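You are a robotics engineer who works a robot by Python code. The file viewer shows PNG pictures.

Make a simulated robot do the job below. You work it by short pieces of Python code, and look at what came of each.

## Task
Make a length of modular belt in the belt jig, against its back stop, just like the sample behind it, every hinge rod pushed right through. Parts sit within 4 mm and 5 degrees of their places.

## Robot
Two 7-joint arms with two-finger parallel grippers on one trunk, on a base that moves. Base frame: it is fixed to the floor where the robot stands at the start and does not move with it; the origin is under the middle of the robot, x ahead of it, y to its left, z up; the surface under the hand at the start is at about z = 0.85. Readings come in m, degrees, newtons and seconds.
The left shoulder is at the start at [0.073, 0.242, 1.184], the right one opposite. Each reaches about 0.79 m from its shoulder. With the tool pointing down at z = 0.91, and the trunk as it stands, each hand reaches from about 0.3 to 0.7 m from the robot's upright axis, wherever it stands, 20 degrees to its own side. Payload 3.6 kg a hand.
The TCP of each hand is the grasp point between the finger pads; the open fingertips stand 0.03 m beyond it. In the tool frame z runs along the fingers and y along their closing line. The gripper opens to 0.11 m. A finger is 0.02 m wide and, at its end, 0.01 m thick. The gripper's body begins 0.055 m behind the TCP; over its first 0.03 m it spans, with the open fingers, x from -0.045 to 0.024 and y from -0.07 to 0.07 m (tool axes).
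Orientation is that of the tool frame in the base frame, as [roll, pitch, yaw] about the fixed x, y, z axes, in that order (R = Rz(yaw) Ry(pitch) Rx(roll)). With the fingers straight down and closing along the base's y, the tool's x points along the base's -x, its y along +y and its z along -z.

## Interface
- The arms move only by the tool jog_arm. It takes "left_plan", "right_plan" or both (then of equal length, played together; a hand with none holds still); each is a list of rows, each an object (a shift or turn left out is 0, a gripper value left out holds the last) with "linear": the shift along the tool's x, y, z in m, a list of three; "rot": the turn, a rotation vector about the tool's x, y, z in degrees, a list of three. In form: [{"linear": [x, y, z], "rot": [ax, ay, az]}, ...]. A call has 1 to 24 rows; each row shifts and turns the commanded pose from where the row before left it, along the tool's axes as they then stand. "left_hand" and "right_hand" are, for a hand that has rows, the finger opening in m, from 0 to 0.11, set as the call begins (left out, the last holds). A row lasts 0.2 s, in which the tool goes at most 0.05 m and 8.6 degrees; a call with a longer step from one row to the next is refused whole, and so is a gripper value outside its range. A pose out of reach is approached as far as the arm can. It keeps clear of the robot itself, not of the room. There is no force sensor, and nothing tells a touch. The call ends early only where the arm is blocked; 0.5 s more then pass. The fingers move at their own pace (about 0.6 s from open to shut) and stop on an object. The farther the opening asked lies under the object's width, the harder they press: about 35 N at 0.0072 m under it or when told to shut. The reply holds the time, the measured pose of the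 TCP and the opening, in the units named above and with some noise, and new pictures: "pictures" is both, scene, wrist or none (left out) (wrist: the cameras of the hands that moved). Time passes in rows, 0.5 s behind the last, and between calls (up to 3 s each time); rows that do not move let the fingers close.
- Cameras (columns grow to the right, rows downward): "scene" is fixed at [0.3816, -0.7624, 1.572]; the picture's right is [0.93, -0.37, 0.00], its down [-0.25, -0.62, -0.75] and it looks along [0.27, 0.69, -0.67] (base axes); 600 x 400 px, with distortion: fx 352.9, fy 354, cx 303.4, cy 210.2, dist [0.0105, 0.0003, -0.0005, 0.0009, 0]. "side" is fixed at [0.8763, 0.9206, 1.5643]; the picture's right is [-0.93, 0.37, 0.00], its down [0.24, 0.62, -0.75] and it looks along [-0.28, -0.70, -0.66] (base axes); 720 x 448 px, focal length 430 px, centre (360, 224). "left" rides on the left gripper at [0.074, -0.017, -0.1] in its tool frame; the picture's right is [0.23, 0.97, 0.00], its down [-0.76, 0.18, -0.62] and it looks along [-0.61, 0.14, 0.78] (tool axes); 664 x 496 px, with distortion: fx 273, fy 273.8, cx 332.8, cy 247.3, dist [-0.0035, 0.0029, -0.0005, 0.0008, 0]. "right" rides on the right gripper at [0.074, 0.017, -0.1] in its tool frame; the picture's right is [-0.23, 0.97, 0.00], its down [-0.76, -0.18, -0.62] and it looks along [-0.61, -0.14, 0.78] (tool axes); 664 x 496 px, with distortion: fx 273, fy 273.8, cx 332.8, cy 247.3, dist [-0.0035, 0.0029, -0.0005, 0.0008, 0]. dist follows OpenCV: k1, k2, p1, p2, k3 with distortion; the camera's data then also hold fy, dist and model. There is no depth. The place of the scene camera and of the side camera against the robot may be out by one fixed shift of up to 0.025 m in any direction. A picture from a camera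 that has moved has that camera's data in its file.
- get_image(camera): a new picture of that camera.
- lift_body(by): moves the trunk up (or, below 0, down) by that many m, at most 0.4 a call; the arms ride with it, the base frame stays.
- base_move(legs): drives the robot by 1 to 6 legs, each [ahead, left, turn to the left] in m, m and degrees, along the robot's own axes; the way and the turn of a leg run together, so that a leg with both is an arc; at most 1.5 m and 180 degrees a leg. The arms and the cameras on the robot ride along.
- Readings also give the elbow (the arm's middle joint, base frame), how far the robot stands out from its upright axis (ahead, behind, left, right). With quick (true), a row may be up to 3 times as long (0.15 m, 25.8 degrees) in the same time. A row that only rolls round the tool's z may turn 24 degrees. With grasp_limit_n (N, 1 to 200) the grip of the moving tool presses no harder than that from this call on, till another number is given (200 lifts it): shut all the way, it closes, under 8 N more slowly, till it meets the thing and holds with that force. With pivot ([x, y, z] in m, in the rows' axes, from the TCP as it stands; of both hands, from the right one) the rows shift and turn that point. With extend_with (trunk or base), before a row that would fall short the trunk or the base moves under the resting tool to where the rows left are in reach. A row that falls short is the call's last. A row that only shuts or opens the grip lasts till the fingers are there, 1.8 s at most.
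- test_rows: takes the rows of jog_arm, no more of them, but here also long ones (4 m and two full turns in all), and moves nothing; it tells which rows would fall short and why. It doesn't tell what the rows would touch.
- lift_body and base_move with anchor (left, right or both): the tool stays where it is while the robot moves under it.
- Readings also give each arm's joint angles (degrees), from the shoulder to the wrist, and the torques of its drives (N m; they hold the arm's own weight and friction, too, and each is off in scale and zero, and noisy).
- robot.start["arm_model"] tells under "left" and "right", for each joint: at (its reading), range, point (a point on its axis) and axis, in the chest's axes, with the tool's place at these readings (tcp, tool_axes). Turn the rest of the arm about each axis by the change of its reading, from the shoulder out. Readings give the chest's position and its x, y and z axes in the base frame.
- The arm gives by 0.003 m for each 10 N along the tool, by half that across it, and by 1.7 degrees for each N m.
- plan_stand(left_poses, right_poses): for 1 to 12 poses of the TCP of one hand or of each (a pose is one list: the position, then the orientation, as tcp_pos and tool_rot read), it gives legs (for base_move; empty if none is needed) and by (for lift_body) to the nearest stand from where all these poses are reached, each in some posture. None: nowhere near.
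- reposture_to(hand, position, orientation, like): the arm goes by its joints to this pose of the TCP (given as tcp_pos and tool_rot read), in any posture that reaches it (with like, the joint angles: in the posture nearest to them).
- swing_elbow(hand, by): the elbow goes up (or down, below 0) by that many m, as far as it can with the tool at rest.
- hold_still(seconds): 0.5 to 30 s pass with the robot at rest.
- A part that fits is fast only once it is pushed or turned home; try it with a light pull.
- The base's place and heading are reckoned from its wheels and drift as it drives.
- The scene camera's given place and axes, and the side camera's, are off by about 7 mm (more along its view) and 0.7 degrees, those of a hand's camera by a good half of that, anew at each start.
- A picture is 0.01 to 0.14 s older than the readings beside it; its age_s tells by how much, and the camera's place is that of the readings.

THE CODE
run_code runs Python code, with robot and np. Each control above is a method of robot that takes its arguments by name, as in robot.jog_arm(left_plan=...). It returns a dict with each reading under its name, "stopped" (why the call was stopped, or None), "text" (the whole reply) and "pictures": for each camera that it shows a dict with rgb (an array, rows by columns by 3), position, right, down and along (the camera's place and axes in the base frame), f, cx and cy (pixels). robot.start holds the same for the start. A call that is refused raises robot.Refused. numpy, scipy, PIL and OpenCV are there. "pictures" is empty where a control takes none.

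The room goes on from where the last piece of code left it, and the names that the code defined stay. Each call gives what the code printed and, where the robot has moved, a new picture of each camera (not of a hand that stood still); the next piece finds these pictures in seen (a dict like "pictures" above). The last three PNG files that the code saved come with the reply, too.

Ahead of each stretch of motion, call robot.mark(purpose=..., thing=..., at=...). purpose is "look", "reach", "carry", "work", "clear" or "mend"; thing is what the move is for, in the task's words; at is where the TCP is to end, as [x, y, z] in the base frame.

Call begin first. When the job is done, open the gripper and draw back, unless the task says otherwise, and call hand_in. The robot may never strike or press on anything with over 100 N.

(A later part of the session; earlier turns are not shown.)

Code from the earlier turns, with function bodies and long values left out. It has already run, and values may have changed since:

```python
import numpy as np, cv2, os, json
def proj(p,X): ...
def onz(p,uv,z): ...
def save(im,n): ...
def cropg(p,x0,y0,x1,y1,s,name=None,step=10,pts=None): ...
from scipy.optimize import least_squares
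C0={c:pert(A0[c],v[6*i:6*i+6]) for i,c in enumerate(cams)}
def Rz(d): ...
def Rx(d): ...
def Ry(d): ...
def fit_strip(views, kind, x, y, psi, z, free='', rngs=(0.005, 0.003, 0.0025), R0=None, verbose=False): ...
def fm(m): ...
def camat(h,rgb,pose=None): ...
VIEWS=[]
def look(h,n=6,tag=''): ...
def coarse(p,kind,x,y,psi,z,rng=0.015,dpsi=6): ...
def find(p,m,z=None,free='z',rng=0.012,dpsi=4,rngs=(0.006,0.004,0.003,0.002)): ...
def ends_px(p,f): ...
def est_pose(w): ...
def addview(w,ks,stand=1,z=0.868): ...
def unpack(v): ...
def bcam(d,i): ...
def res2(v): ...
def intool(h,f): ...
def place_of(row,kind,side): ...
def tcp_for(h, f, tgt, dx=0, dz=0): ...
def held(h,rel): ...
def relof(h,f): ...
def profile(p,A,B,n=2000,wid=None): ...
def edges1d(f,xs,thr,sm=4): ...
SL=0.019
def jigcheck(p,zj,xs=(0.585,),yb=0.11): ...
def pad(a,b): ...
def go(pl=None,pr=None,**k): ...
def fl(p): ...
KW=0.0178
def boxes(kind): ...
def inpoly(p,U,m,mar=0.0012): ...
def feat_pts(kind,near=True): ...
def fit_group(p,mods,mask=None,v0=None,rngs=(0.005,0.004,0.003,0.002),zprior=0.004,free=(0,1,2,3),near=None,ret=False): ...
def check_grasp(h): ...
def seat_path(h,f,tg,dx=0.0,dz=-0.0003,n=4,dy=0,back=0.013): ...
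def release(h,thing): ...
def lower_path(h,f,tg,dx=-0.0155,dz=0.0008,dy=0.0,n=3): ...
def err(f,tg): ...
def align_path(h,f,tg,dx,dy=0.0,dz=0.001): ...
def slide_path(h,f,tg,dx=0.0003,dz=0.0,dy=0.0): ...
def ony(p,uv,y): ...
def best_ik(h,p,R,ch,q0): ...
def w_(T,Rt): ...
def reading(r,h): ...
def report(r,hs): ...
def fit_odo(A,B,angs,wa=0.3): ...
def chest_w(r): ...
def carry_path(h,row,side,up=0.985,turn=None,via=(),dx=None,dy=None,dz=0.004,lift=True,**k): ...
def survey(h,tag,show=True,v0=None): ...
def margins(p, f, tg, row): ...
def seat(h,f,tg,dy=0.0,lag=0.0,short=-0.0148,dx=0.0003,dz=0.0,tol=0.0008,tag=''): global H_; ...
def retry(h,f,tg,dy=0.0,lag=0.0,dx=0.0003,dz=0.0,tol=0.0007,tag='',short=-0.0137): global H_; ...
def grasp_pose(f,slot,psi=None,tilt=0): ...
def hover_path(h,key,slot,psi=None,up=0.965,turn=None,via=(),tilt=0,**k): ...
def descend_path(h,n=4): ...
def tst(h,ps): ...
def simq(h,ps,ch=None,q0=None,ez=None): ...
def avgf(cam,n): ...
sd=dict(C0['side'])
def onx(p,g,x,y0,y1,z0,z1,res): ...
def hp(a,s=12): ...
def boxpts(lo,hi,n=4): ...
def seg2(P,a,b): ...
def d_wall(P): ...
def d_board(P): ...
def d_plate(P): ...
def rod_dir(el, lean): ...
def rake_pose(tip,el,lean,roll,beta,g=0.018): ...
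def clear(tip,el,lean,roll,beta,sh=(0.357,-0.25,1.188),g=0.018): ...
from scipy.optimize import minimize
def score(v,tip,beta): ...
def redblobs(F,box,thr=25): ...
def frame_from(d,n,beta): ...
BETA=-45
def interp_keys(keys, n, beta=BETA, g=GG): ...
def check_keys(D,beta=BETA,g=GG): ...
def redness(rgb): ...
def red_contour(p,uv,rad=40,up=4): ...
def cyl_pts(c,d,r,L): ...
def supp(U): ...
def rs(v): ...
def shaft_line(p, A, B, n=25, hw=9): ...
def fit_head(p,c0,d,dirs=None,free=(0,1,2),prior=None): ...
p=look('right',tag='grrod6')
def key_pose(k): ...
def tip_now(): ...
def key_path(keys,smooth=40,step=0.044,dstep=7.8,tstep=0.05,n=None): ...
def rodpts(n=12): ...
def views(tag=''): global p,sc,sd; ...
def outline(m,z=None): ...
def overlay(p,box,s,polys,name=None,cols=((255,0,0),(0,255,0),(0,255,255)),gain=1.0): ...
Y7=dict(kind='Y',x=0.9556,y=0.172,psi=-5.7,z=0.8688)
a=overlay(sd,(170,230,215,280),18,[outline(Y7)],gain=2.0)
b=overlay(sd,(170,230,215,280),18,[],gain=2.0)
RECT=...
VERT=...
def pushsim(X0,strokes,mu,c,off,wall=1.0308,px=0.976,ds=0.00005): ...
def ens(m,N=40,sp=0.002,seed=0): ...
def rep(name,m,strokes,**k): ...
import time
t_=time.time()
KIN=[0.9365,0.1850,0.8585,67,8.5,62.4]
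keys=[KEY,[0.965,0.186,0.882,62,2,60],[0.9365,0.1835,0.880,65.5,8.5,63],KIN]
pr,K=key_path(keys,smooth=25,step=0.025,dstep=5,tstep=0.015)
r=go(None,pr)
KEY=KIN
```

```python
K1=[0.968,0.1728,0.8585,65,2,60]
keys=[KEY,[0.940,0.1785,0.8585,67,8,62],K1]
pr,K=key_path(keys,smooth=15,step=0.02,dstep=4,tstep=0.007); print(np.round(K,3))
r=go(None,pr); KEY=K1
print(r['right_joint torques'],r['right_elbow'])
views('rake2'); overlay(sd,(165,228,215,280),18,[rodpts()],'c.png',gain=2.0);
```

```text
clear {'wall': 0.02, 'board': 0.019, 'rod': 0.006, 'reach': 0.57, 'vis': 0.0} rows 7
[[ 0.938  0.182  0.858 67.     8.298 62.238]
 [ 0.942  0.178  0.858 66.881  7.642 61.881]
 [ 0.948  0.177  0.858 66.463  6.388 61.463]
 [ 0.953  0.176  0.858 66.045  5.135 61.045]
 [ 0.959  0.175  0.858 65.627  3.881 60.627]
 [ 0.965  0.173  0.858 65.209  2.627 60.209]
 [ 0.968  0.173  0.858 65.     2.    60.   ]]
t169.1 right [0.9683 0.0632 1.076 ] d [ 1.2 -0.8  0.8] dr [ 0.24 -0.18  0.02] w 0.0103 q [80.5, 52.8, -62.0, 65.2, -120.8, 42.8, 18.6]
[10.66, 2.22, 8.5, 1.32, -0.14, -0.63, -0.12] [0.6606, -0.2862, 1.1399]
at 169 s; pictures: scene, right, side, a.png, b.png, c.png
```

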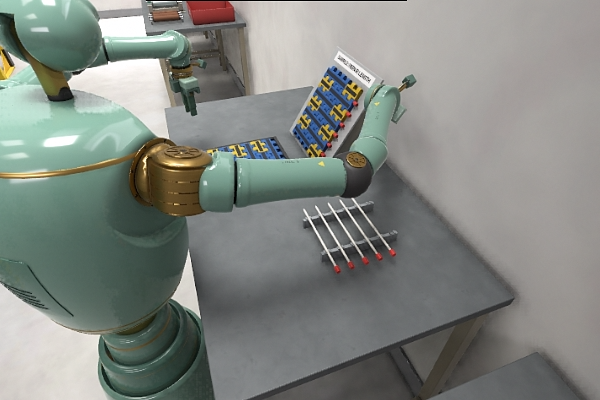

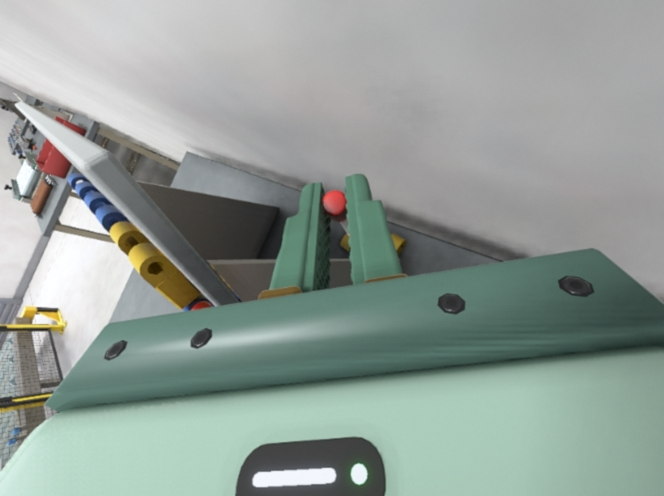

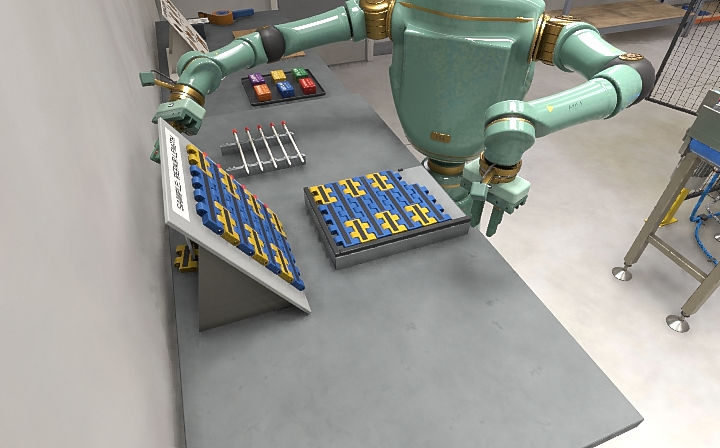

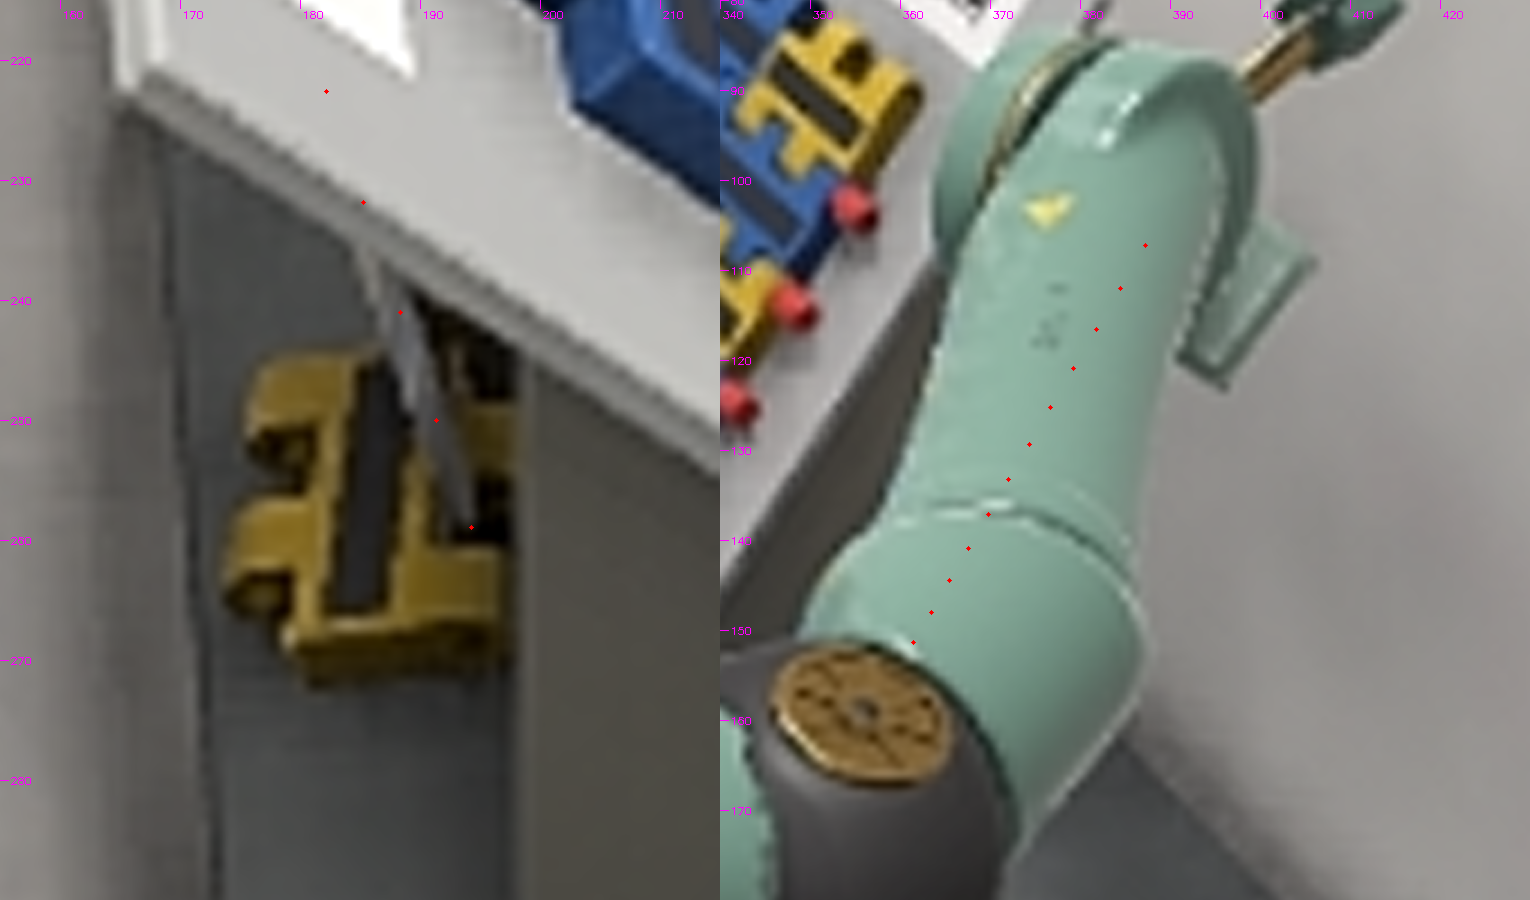

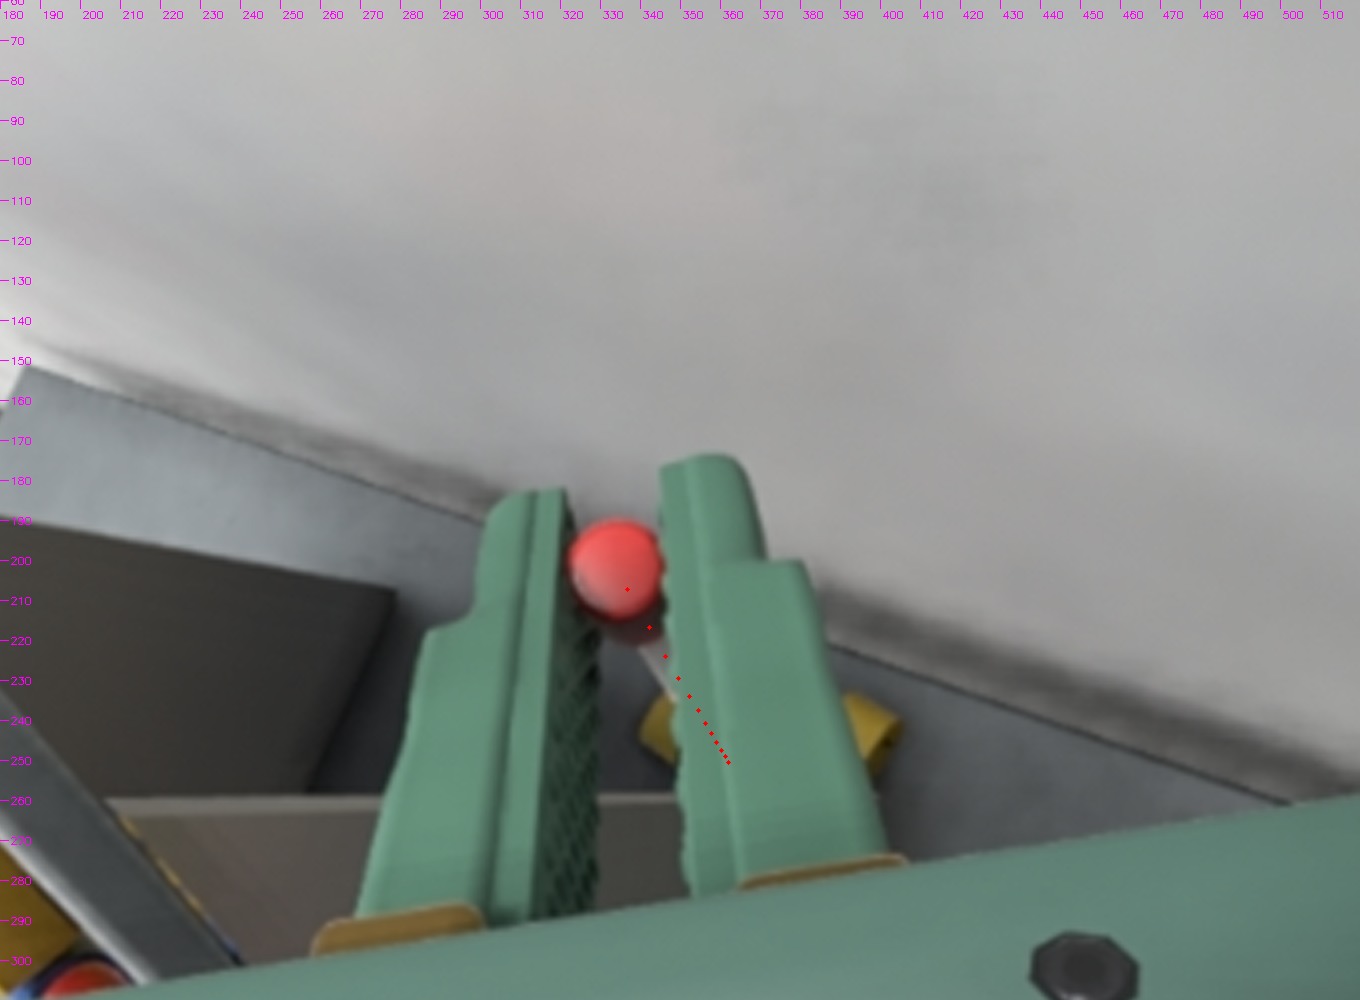

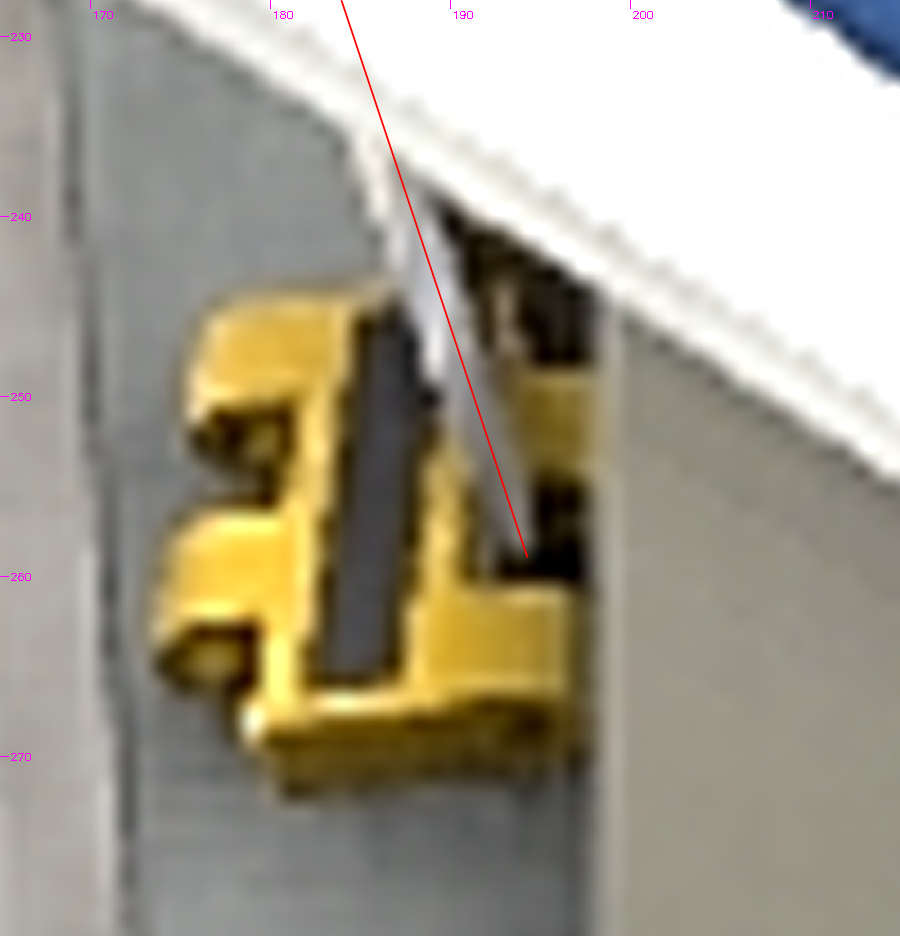

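```python
def fitY(p,m,ex=None):
    f=fit_strip([p],'Y',m['x'],m['y'],m['psi'],0.8688,'',rngs=(0.005,0.004,0.004)); print(fm(f)); return f
print(onz(sd,[[182.0,266.2],[187.3,265.8],[184.8,245.5]],0.8688))
m=dict(kind='Y',x=0.9835,y=0.1705,psi=-13,z=0.8688); f=fitY(sd,m)
overlay(sd,(165,228,215,280),18,[outline(m),outline(f),rodpts()],'c.png',gain=2.0);
```

```text
[[0.9932 0.1966 0.8688]
 [0.9826 0.1995 0.8688]
 [0.9821 0.1333 0.8688]]
Y x0.9824 y0.1659 z0.8688 psi-10.29 L0.0679 W0.0118 tilt[0. 0.] rms0.16 n43/6
at 169 s; pictures: c.png
```

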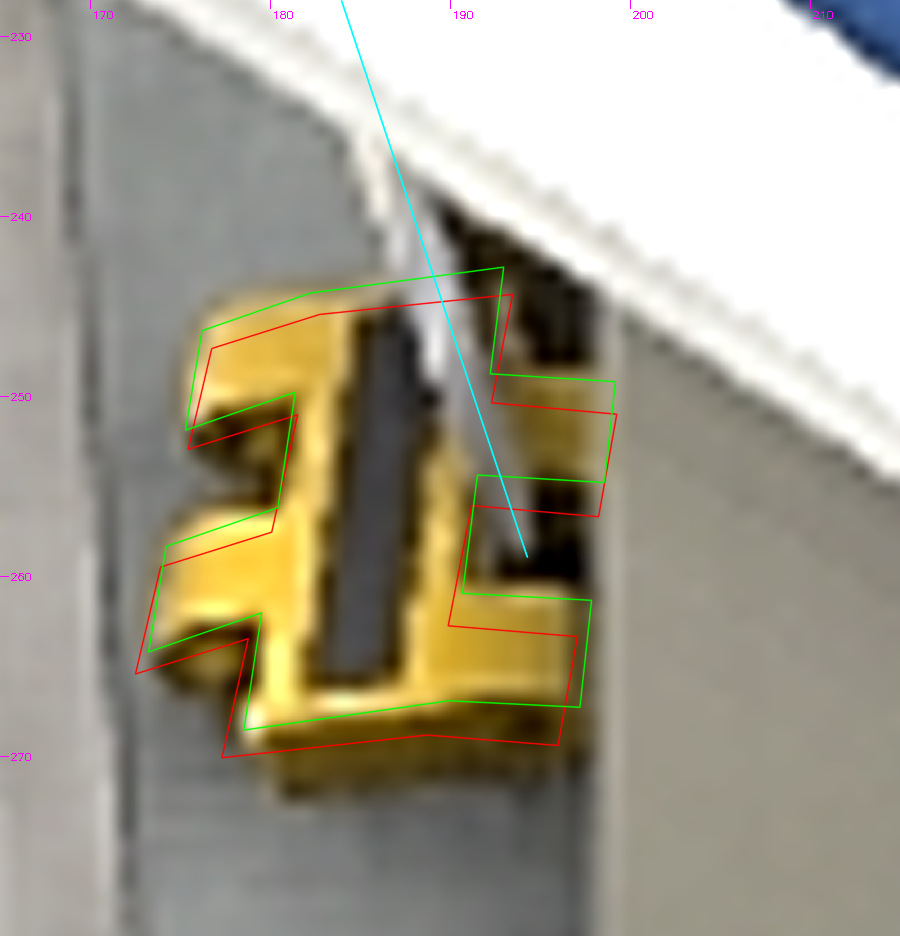

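```python
Y7=dict(f)
P0=[0.9684,0.1709]
for nm,W in dict(a=[P0,[0.990,0.166]],b=[P0,[0.990,0.162]],c=[P0,[0.990,0.159]],d=[P0,[0.978,0.166],[0.990,0.163]],e=[P0,[0.980,0.166],[0.990,0.156]],f=[P0,[0.980,0.166],[0.990,0.156],[0.990,0.145]],g=[P0,[0.980,0.166],[0.990,0.156],[0.990,0.11]]).items():
    rep(nm,Y7,[W],sp=0.0003)
```

```text
a x [1.0032 1.0037 1.0041] y [0.1596 0.1605 0.1614] psi [-14.3 -12.   -9.3] jam 0.07
b x [1.0034 1.004  1.0045] y [0.1562 0.1569 0.158 ] psi [-11.2  -9.2  -6.5] jam 0.07
c x [1.0036 1.0042 1.0048] y [0.1536 0.1543 0.1554] psi [-9.5 -7.2 -4.2] jam 0.07
d x [1.0034 1.0039 1.0044] y [0.1571 0.1578 0.1589] psi [-11.9  -9.8  -7.3] jam 0.07
e x [1.0038 1.0043 1.0051] y [0.1512 0.152  0.1529] psi [-7.9 -5.2 -1.8] jam 0.07
f x [1.004  1.0045 1.0053] y [0.1419 0.143  0.1439] psi [-2.   1.8  4.6] jam 0.10
g x [0.9921 1.0043 1.0052] y [0.1078 0.1086 0.1295] psi [ 1.2  2.8 27.3] jam 0.42
at 169 s; pictures: none, as the robot has not moved
```

```python
K2=[0.9895,0.152,0.8585,63,-3,58]
keys=[KEY,[0.980,0.1687,0.8585,64.3,-0.5,59],[0.9893,0.1587,0.8585,63.3,-2.5,58],K2]
pr,K=key_path(keys,smooth=15,step=0.02,dstep=4,tstep=0.006); print(np.round(K,3))
r=go(None,pr); KEY=K2
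print(r['right_joint torques'],r['right_elbow'])
views('rake3'); f=fitY(sd,dict(x=1.0035,y=0.147,psi=-2)); overlay(sd,(160,222,210,275),18,[outline(f),rodpts()],'c.png',gain=2.0);
```

```text
clear {'wall': 0.027, 'board': 0.027, 'rod': 0.013, 'reach': 0.539, 'vis': 0.008} rows 7
[[ 0.971  0.172  0.858 64.849  1.459 59.784]
 [ 0.976  0.17   0.858 64.546  0.377 59.351]
 [ 0.981  0.168  0.858 64.222 -0.657 58.922]
 [ 0.984  0.164  0.858 63.82  -1.461 58.52 ]
 [ 0.988  0.16   0.858 63.418 -2.264 58.118]
 [ 0.989  0.155  0.858 63.123 -2.795 58.   ]
 [ 0.99   0.152  0.858 63.    -3.    58.   ]]
t170.7 right [0.9668 0.0376 1.0724] d [0.3 0.4 1.4] dr [0.61 0.18 0.36] w 0.0107 q [76.6, 57.1, -61.0, 74.0, -138.7, 42.9, 41.7]
[9.69, 3.49, 8.19, 0.15, -0.9, -0.38, -0.58] [0.6568, -0.3103, 1.1299]
Y x1.0160 y0.1984 z0.8688 psi-18.96 L0.0679 W0.0118 tilt[0. 0.] rms0.12 n14/0
at 171 s; pictures: scene, right, side, a.png, b.png, c.png
```

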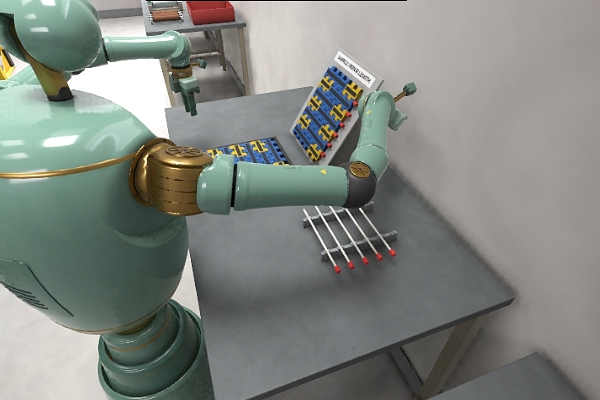

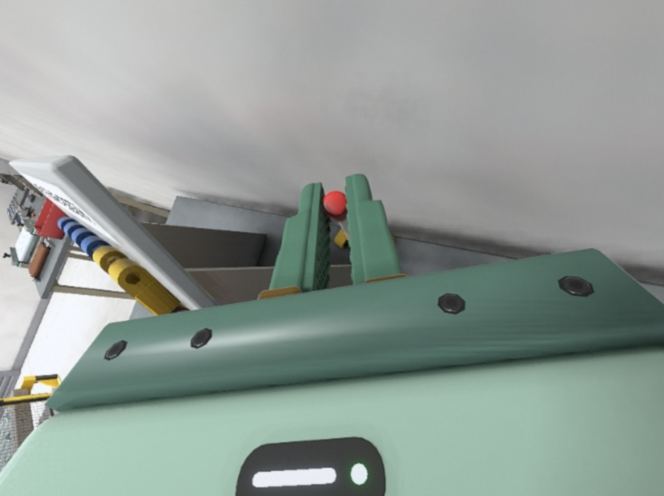

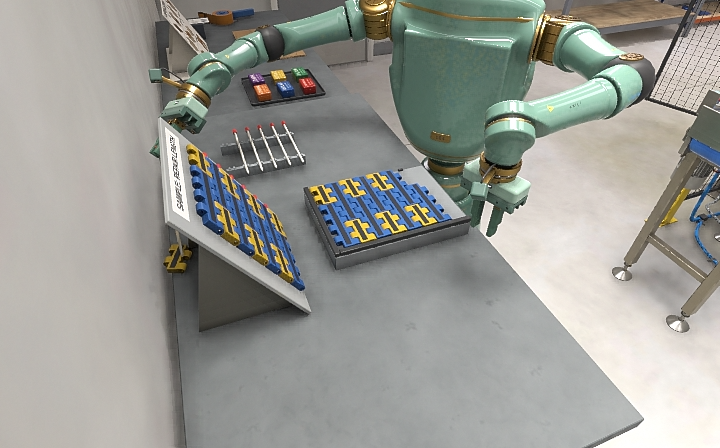

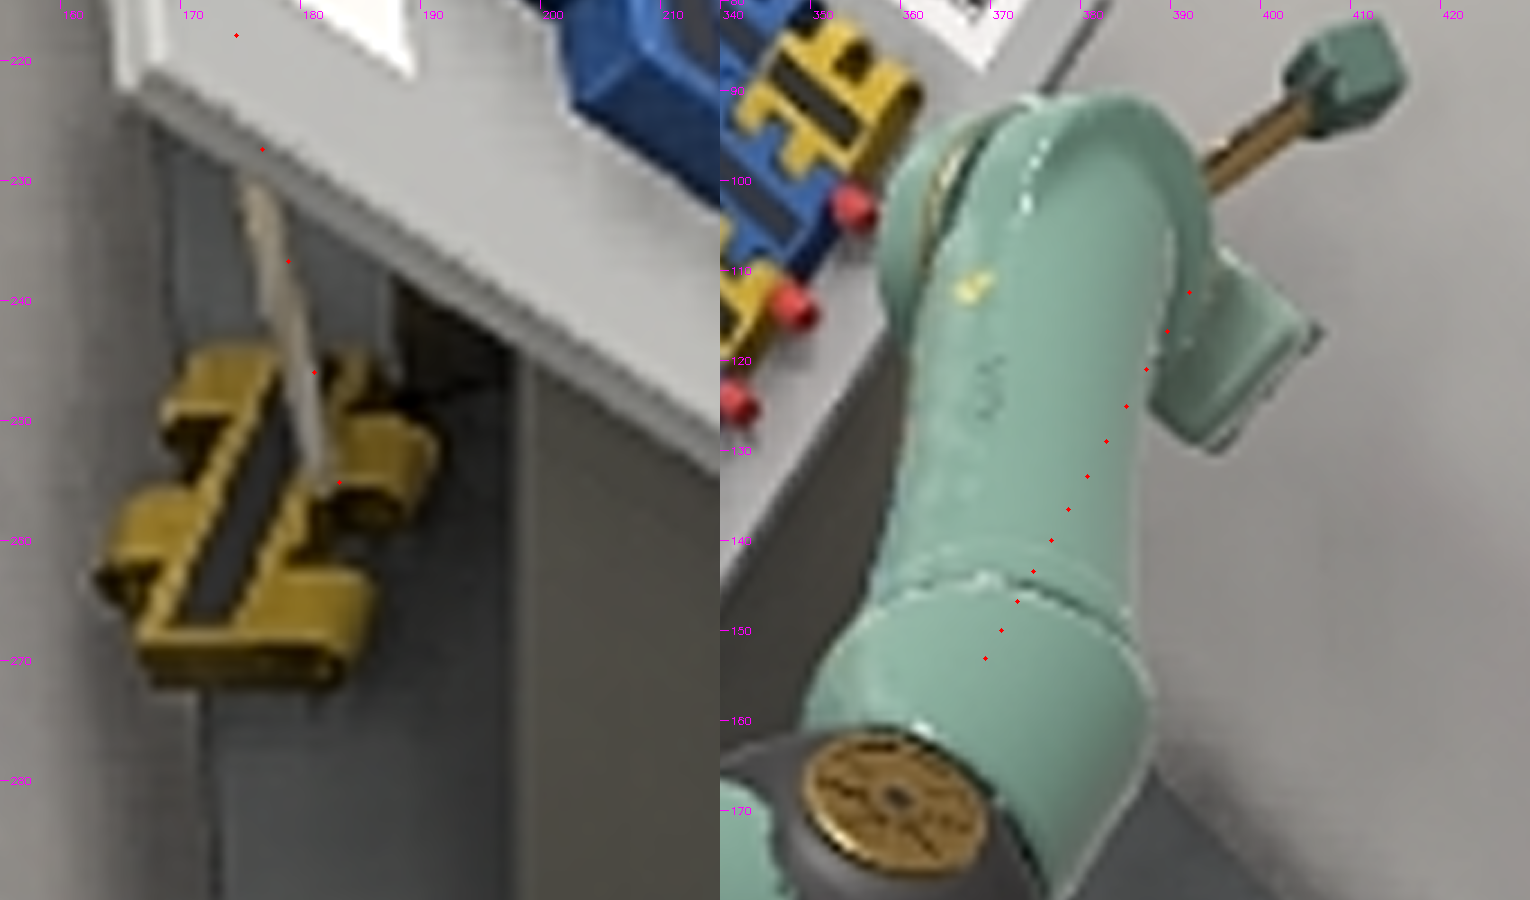

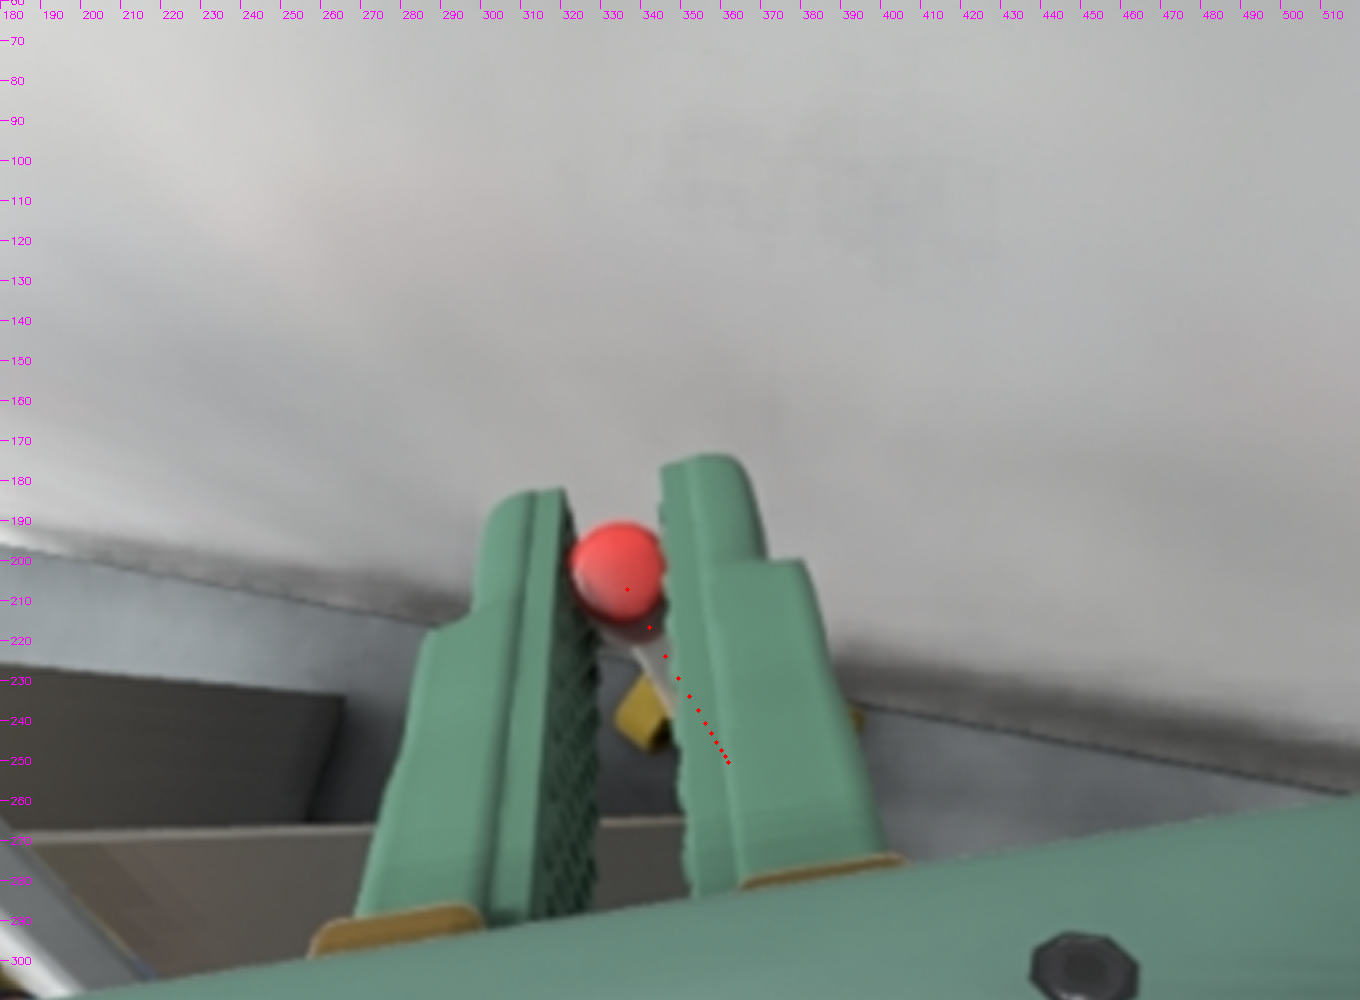

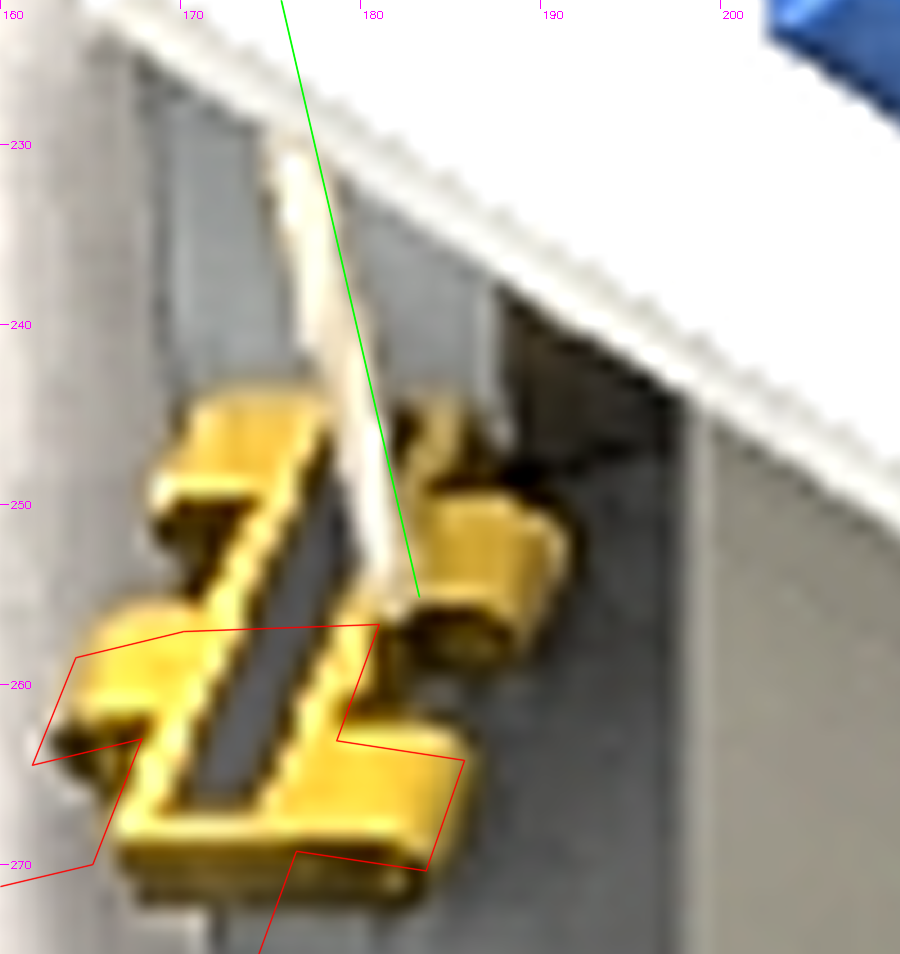

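```python
F2=avgf('side',30); sd=dict(C0['side']); sd['rgb']=F2.round().astype(np.uint8)
print(onz(sd,[[168.9,266.9],[174.0,266.7],[178.3,245.5]],0.8688))
f=fitY(sd,dict(x=1.003,y=0.168,psi=-21))
PLATE=np.array([[0.90,0.125,0.8555],[0.9775,0.125,0.8555],[0.9775,0.119,0.8555],[0.96,0.119,0.932],[0.96,0.125,0.932],[0.9775,0.125,0.8555]])
a=overlay(sd,(158,230,200,278),19,[outline(f),PLATE,rodpts()],gain=1.8); b=overlay(sd,(158,230,200,278),19,[],gain=1.8); save(np.hstack([a,b]),'a.png')
print(np.round(outline(f),4))
overlay(p,(300,200,430,280),11,[outline(dict(f,z=0.867))],'b.png',gain=1.5);
```

```text
[[1.0192 0.1887 0.8688]
 [1.0091 0.192  0.8688]
 [0.9956 0.1281 0.8688]]
Y x0.6026 y-0.8920 z0.8688 psi-20.79 L0.0679 W0.0118 tilt[0. 0.] rmsnan n0/0
[[ 0.6268 -0.8608  0.8688]
 [ 0.62   -0.8789  0.8688]
 [ 0.6331 -0.8838  0.8648]
 [ 0.6268 -0.9005  0.8648]
 [ 0.6137 -0.8955  0.8688]
 [ 0.6065 -0.9144  0.8688]
 [ 0.6196 -0.9194  0.8648]
 [ 0.6133 -0.936   0.8648]
 [ 0.6002 -0.931   0.8688]
 [ 0.5784 -0.9231  0.8688]
 [ 0.5852 -0.905   0.8688]
 [ 0.5721 -0.9001  0.8648]
 [ 0.5785 -0.8834  0.8648]
 [ 0.5915 -0.8884  0.8688]
 [ 0.5987 -0.8695  0.8688]
 [ 0.5856 -0.8645  0.8648]
 [ 0.592  -0.8479  0.8648]
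 [ 0.605  -0.8529  0.8688]]
at 171 s; pictures: a.png, b.png
```

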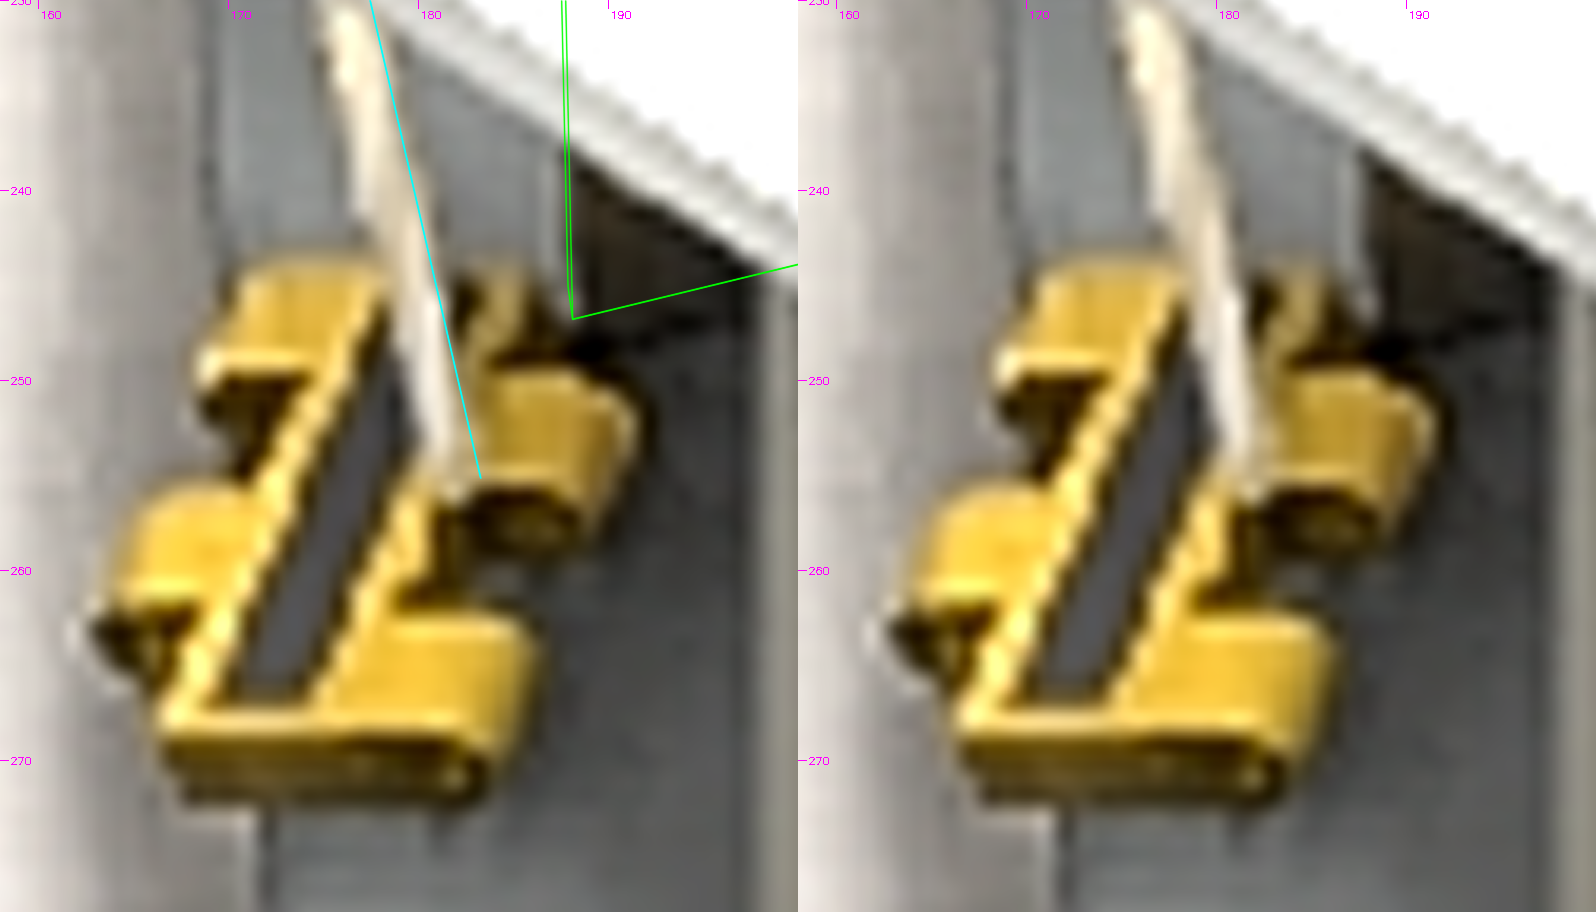

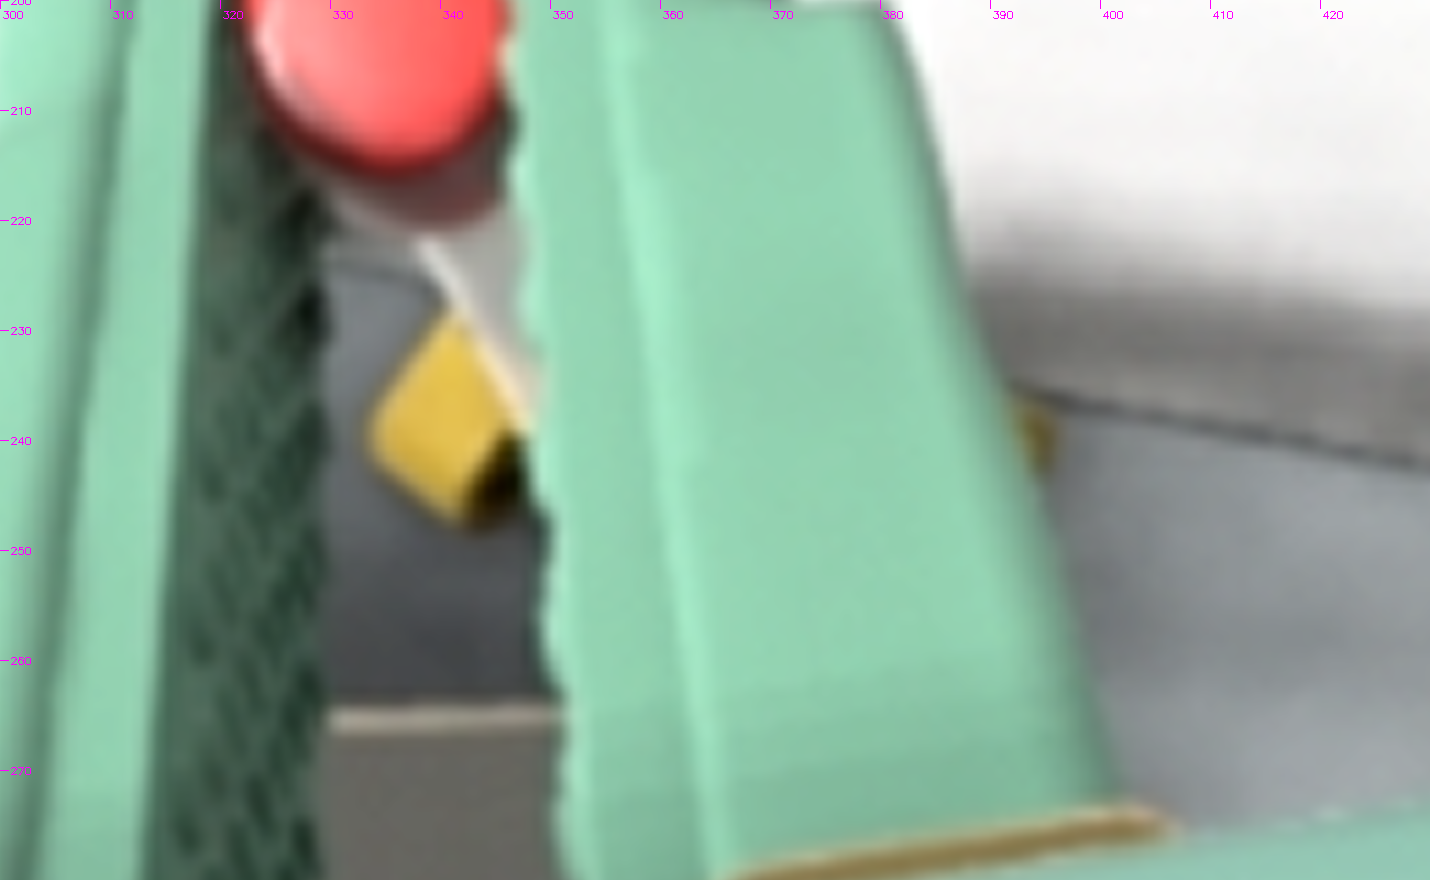

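```python
def fit_pts(p,pairs,m,free=(0,1,2),show=True):
    M=np.array([a for a,b in pairs]); U=np.array([b for a,b in pairs]); v0=np.array([m['x'],m['y'],m['psi'],m.get('z',0.8688),0,0.]); free=list(free)
    def tf(v,M): return M@(Rz(v[2])@Ry(v[4])@Rx(v[5])).T+[v[0],v[1],v[3]]
    def rs(w): v=v0.copy(); v[free]=w; return (proj(p,tf(v,M))-U).ravel()
    s=least_squares(rs,v0[free],x_scale=np.array([1e-3,1e-3,1,1e-3,1,1])[free]); v=v0.copy(); v[free]=s.x
    if show: print(np.round(v,4),'rms %.2f'%np.sqrt(np.mean(s.fun**2)))
    return dict(kind='Y',x=v[0],y=v[1],psi=v[2],z=v[3])
pairs=[((0.0059,0.034,0),(168.9,266.9)),((-0.0059,0.034,0),(174.0,266.7)),((0.0116,0.0184,0),(169.3,261.5)),((0.0116,-0.0196,0),(174.5,249.2)),((0.0116,0.0377,0),(166.2,268.6)),((0.0116,0.0377,-0.0133),(167.3,272.5)),
       ((-0.019,0.0374,-0.0066),(181.6,271.0)),((-0.019,-0.0006,-0.0066),(185.6,257.6)),((-0.0116,0.0196,0),(178.0,262.3)),((-0.0116,-0.0377,0),(185.7,244.3))]
f=fit_pts(sd,pairs,dict(x=1.003,y=0.16,psi=-21)); fit_pts(sd,pairs,f,free=(0,1,2,4)); fit_pts(sd,pairs,f,free=(0,1,2,4,5))
print(np.round(outline(f)[:,:2],4))
a=overlay(sd,(158,230,200,278),19,[outline(f),PLATE,rodpts()],'a.png',gain=1.8)
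```

```text
[  1.002    0.1597 -20.3637   0.8688   0.       0.    ] rms 0.54
[  1.002    0.1597 -20.1196   0.8688  -1.4549   0.    ] rms 0.53
[  1.002    0.1599 -19.9732   0.8688  -1.3633   0.5835] rms 0.53
[[1.026  0.191 ]
 [1.0193 0.1729]
 [1.0324 0.1681]
 [1.0262 0.1514]
 [1.0131 0.1563]
 [1.006  0.1373]
 [1.0192 0.1325]
 [1.013  0.1158]
 [0.9998 0.1206]
 [0.978  0.1284]
 [0.9847 0.1465]
 [0.9716 0.1514]
 [0.9778 0.1681]
 [0.9909 0.1632]
 [0.9979 0.1821]
 [0.9848 0.187 ]
 [0.991  0.2037]
 [1.0041 0.1988]]
at 171 s; pictures: a.png
```

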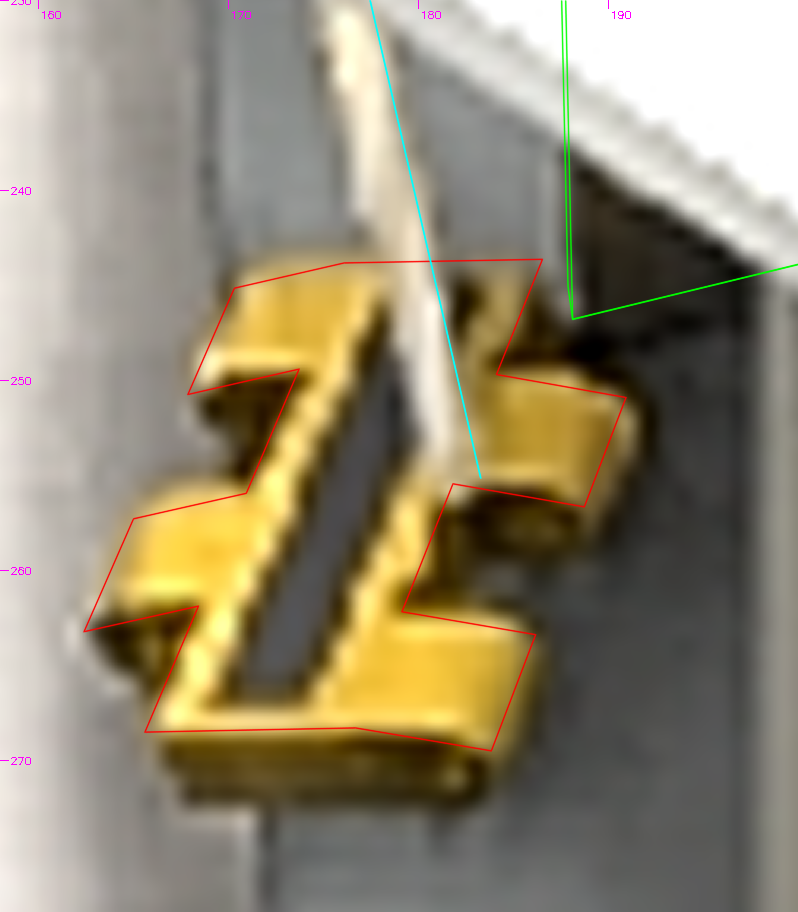

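```python
Y7=dict(f)
K3=[1.0165,0.1465,0.879,66,-8,58]
keys=[KEY,[0.9875,0.171,0.8595,63,-3,58],[0.9875,0.170,0.881,63.5,-3.5,58],K3]
pr,K=key_path(keys,smooth=20,step=0.025,dstep=5,tstep=0.012); print(np.round(K,3))
robot.mark(purpose='mend',thing='free the wedged yellow module with the rod',at=fl(pr[-1][0]))
r=go(None,pr); KEY=K3
print(r['right_joint torques'],r['right_elbow'])
sd=look('side',20); p=look('right',tag='rake4')
a=overlay(sd,(158,222,200,278),16,[outline(Y7),PLATE,rodpts()],gain=1.8); b=overlay(sd,(158,222,200,278),16,[],gain=1.8); save(np.hstack([a,b]),'a.png')
def headcmp(tags,name='b.png'):
    ims=[]
    for t in tags:
        v=[v for v in VIEWS if v['tag']==t][-1]; ims.append(cropg(v['rgb'],315,183,360,245,11))
    save(np.hstack(ims),name)
headcmp(['rake0','rake3','rake4'])
```

```text
clear {'wall': 0.024, 'board': 0.023, 'rod': 0.018, 'reach': 0.52, 'vis': 0.016} rows 8
[[ 0.989  0.157  0.859 63.    -3.    58.   ]
 [ 0.988  0.168  0.859 63.    -3.    58.   ]
 [ 0.988  0.171  0.869 63.211 -3.211 58.   ]
 [ 0.988  0.17   0.879 63.473 -3.482 58.   ]
 [ 0.995  0.164  0.88  64.187 -4.737 58.   ]
 [ 1.004  0.157  0.88  64.912 -6.042 58.   ]
 [ 1.012  0.15   0.879 65.637 -7.347 58.   ]
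 [ 1.016  0.146  0.879 66.    -8.    58.   ]]
t172.8 right [0.9728 0.0458 1.096 ] d [ 1.2 -0.2  0.8] dr [ 0.11 -0.14  0.03] w 0.0104 q [82.3, 52.1, -63.4, 73.7, -159.1, 59.8, 53.9]
[10.46, 1.71, 8.52, 1.26, -0.66, -0.59, -0.01] [0.6655, -0.2767, 1.1446]
at 173 s; pictures: scene, right, side, a.png, b.png
```

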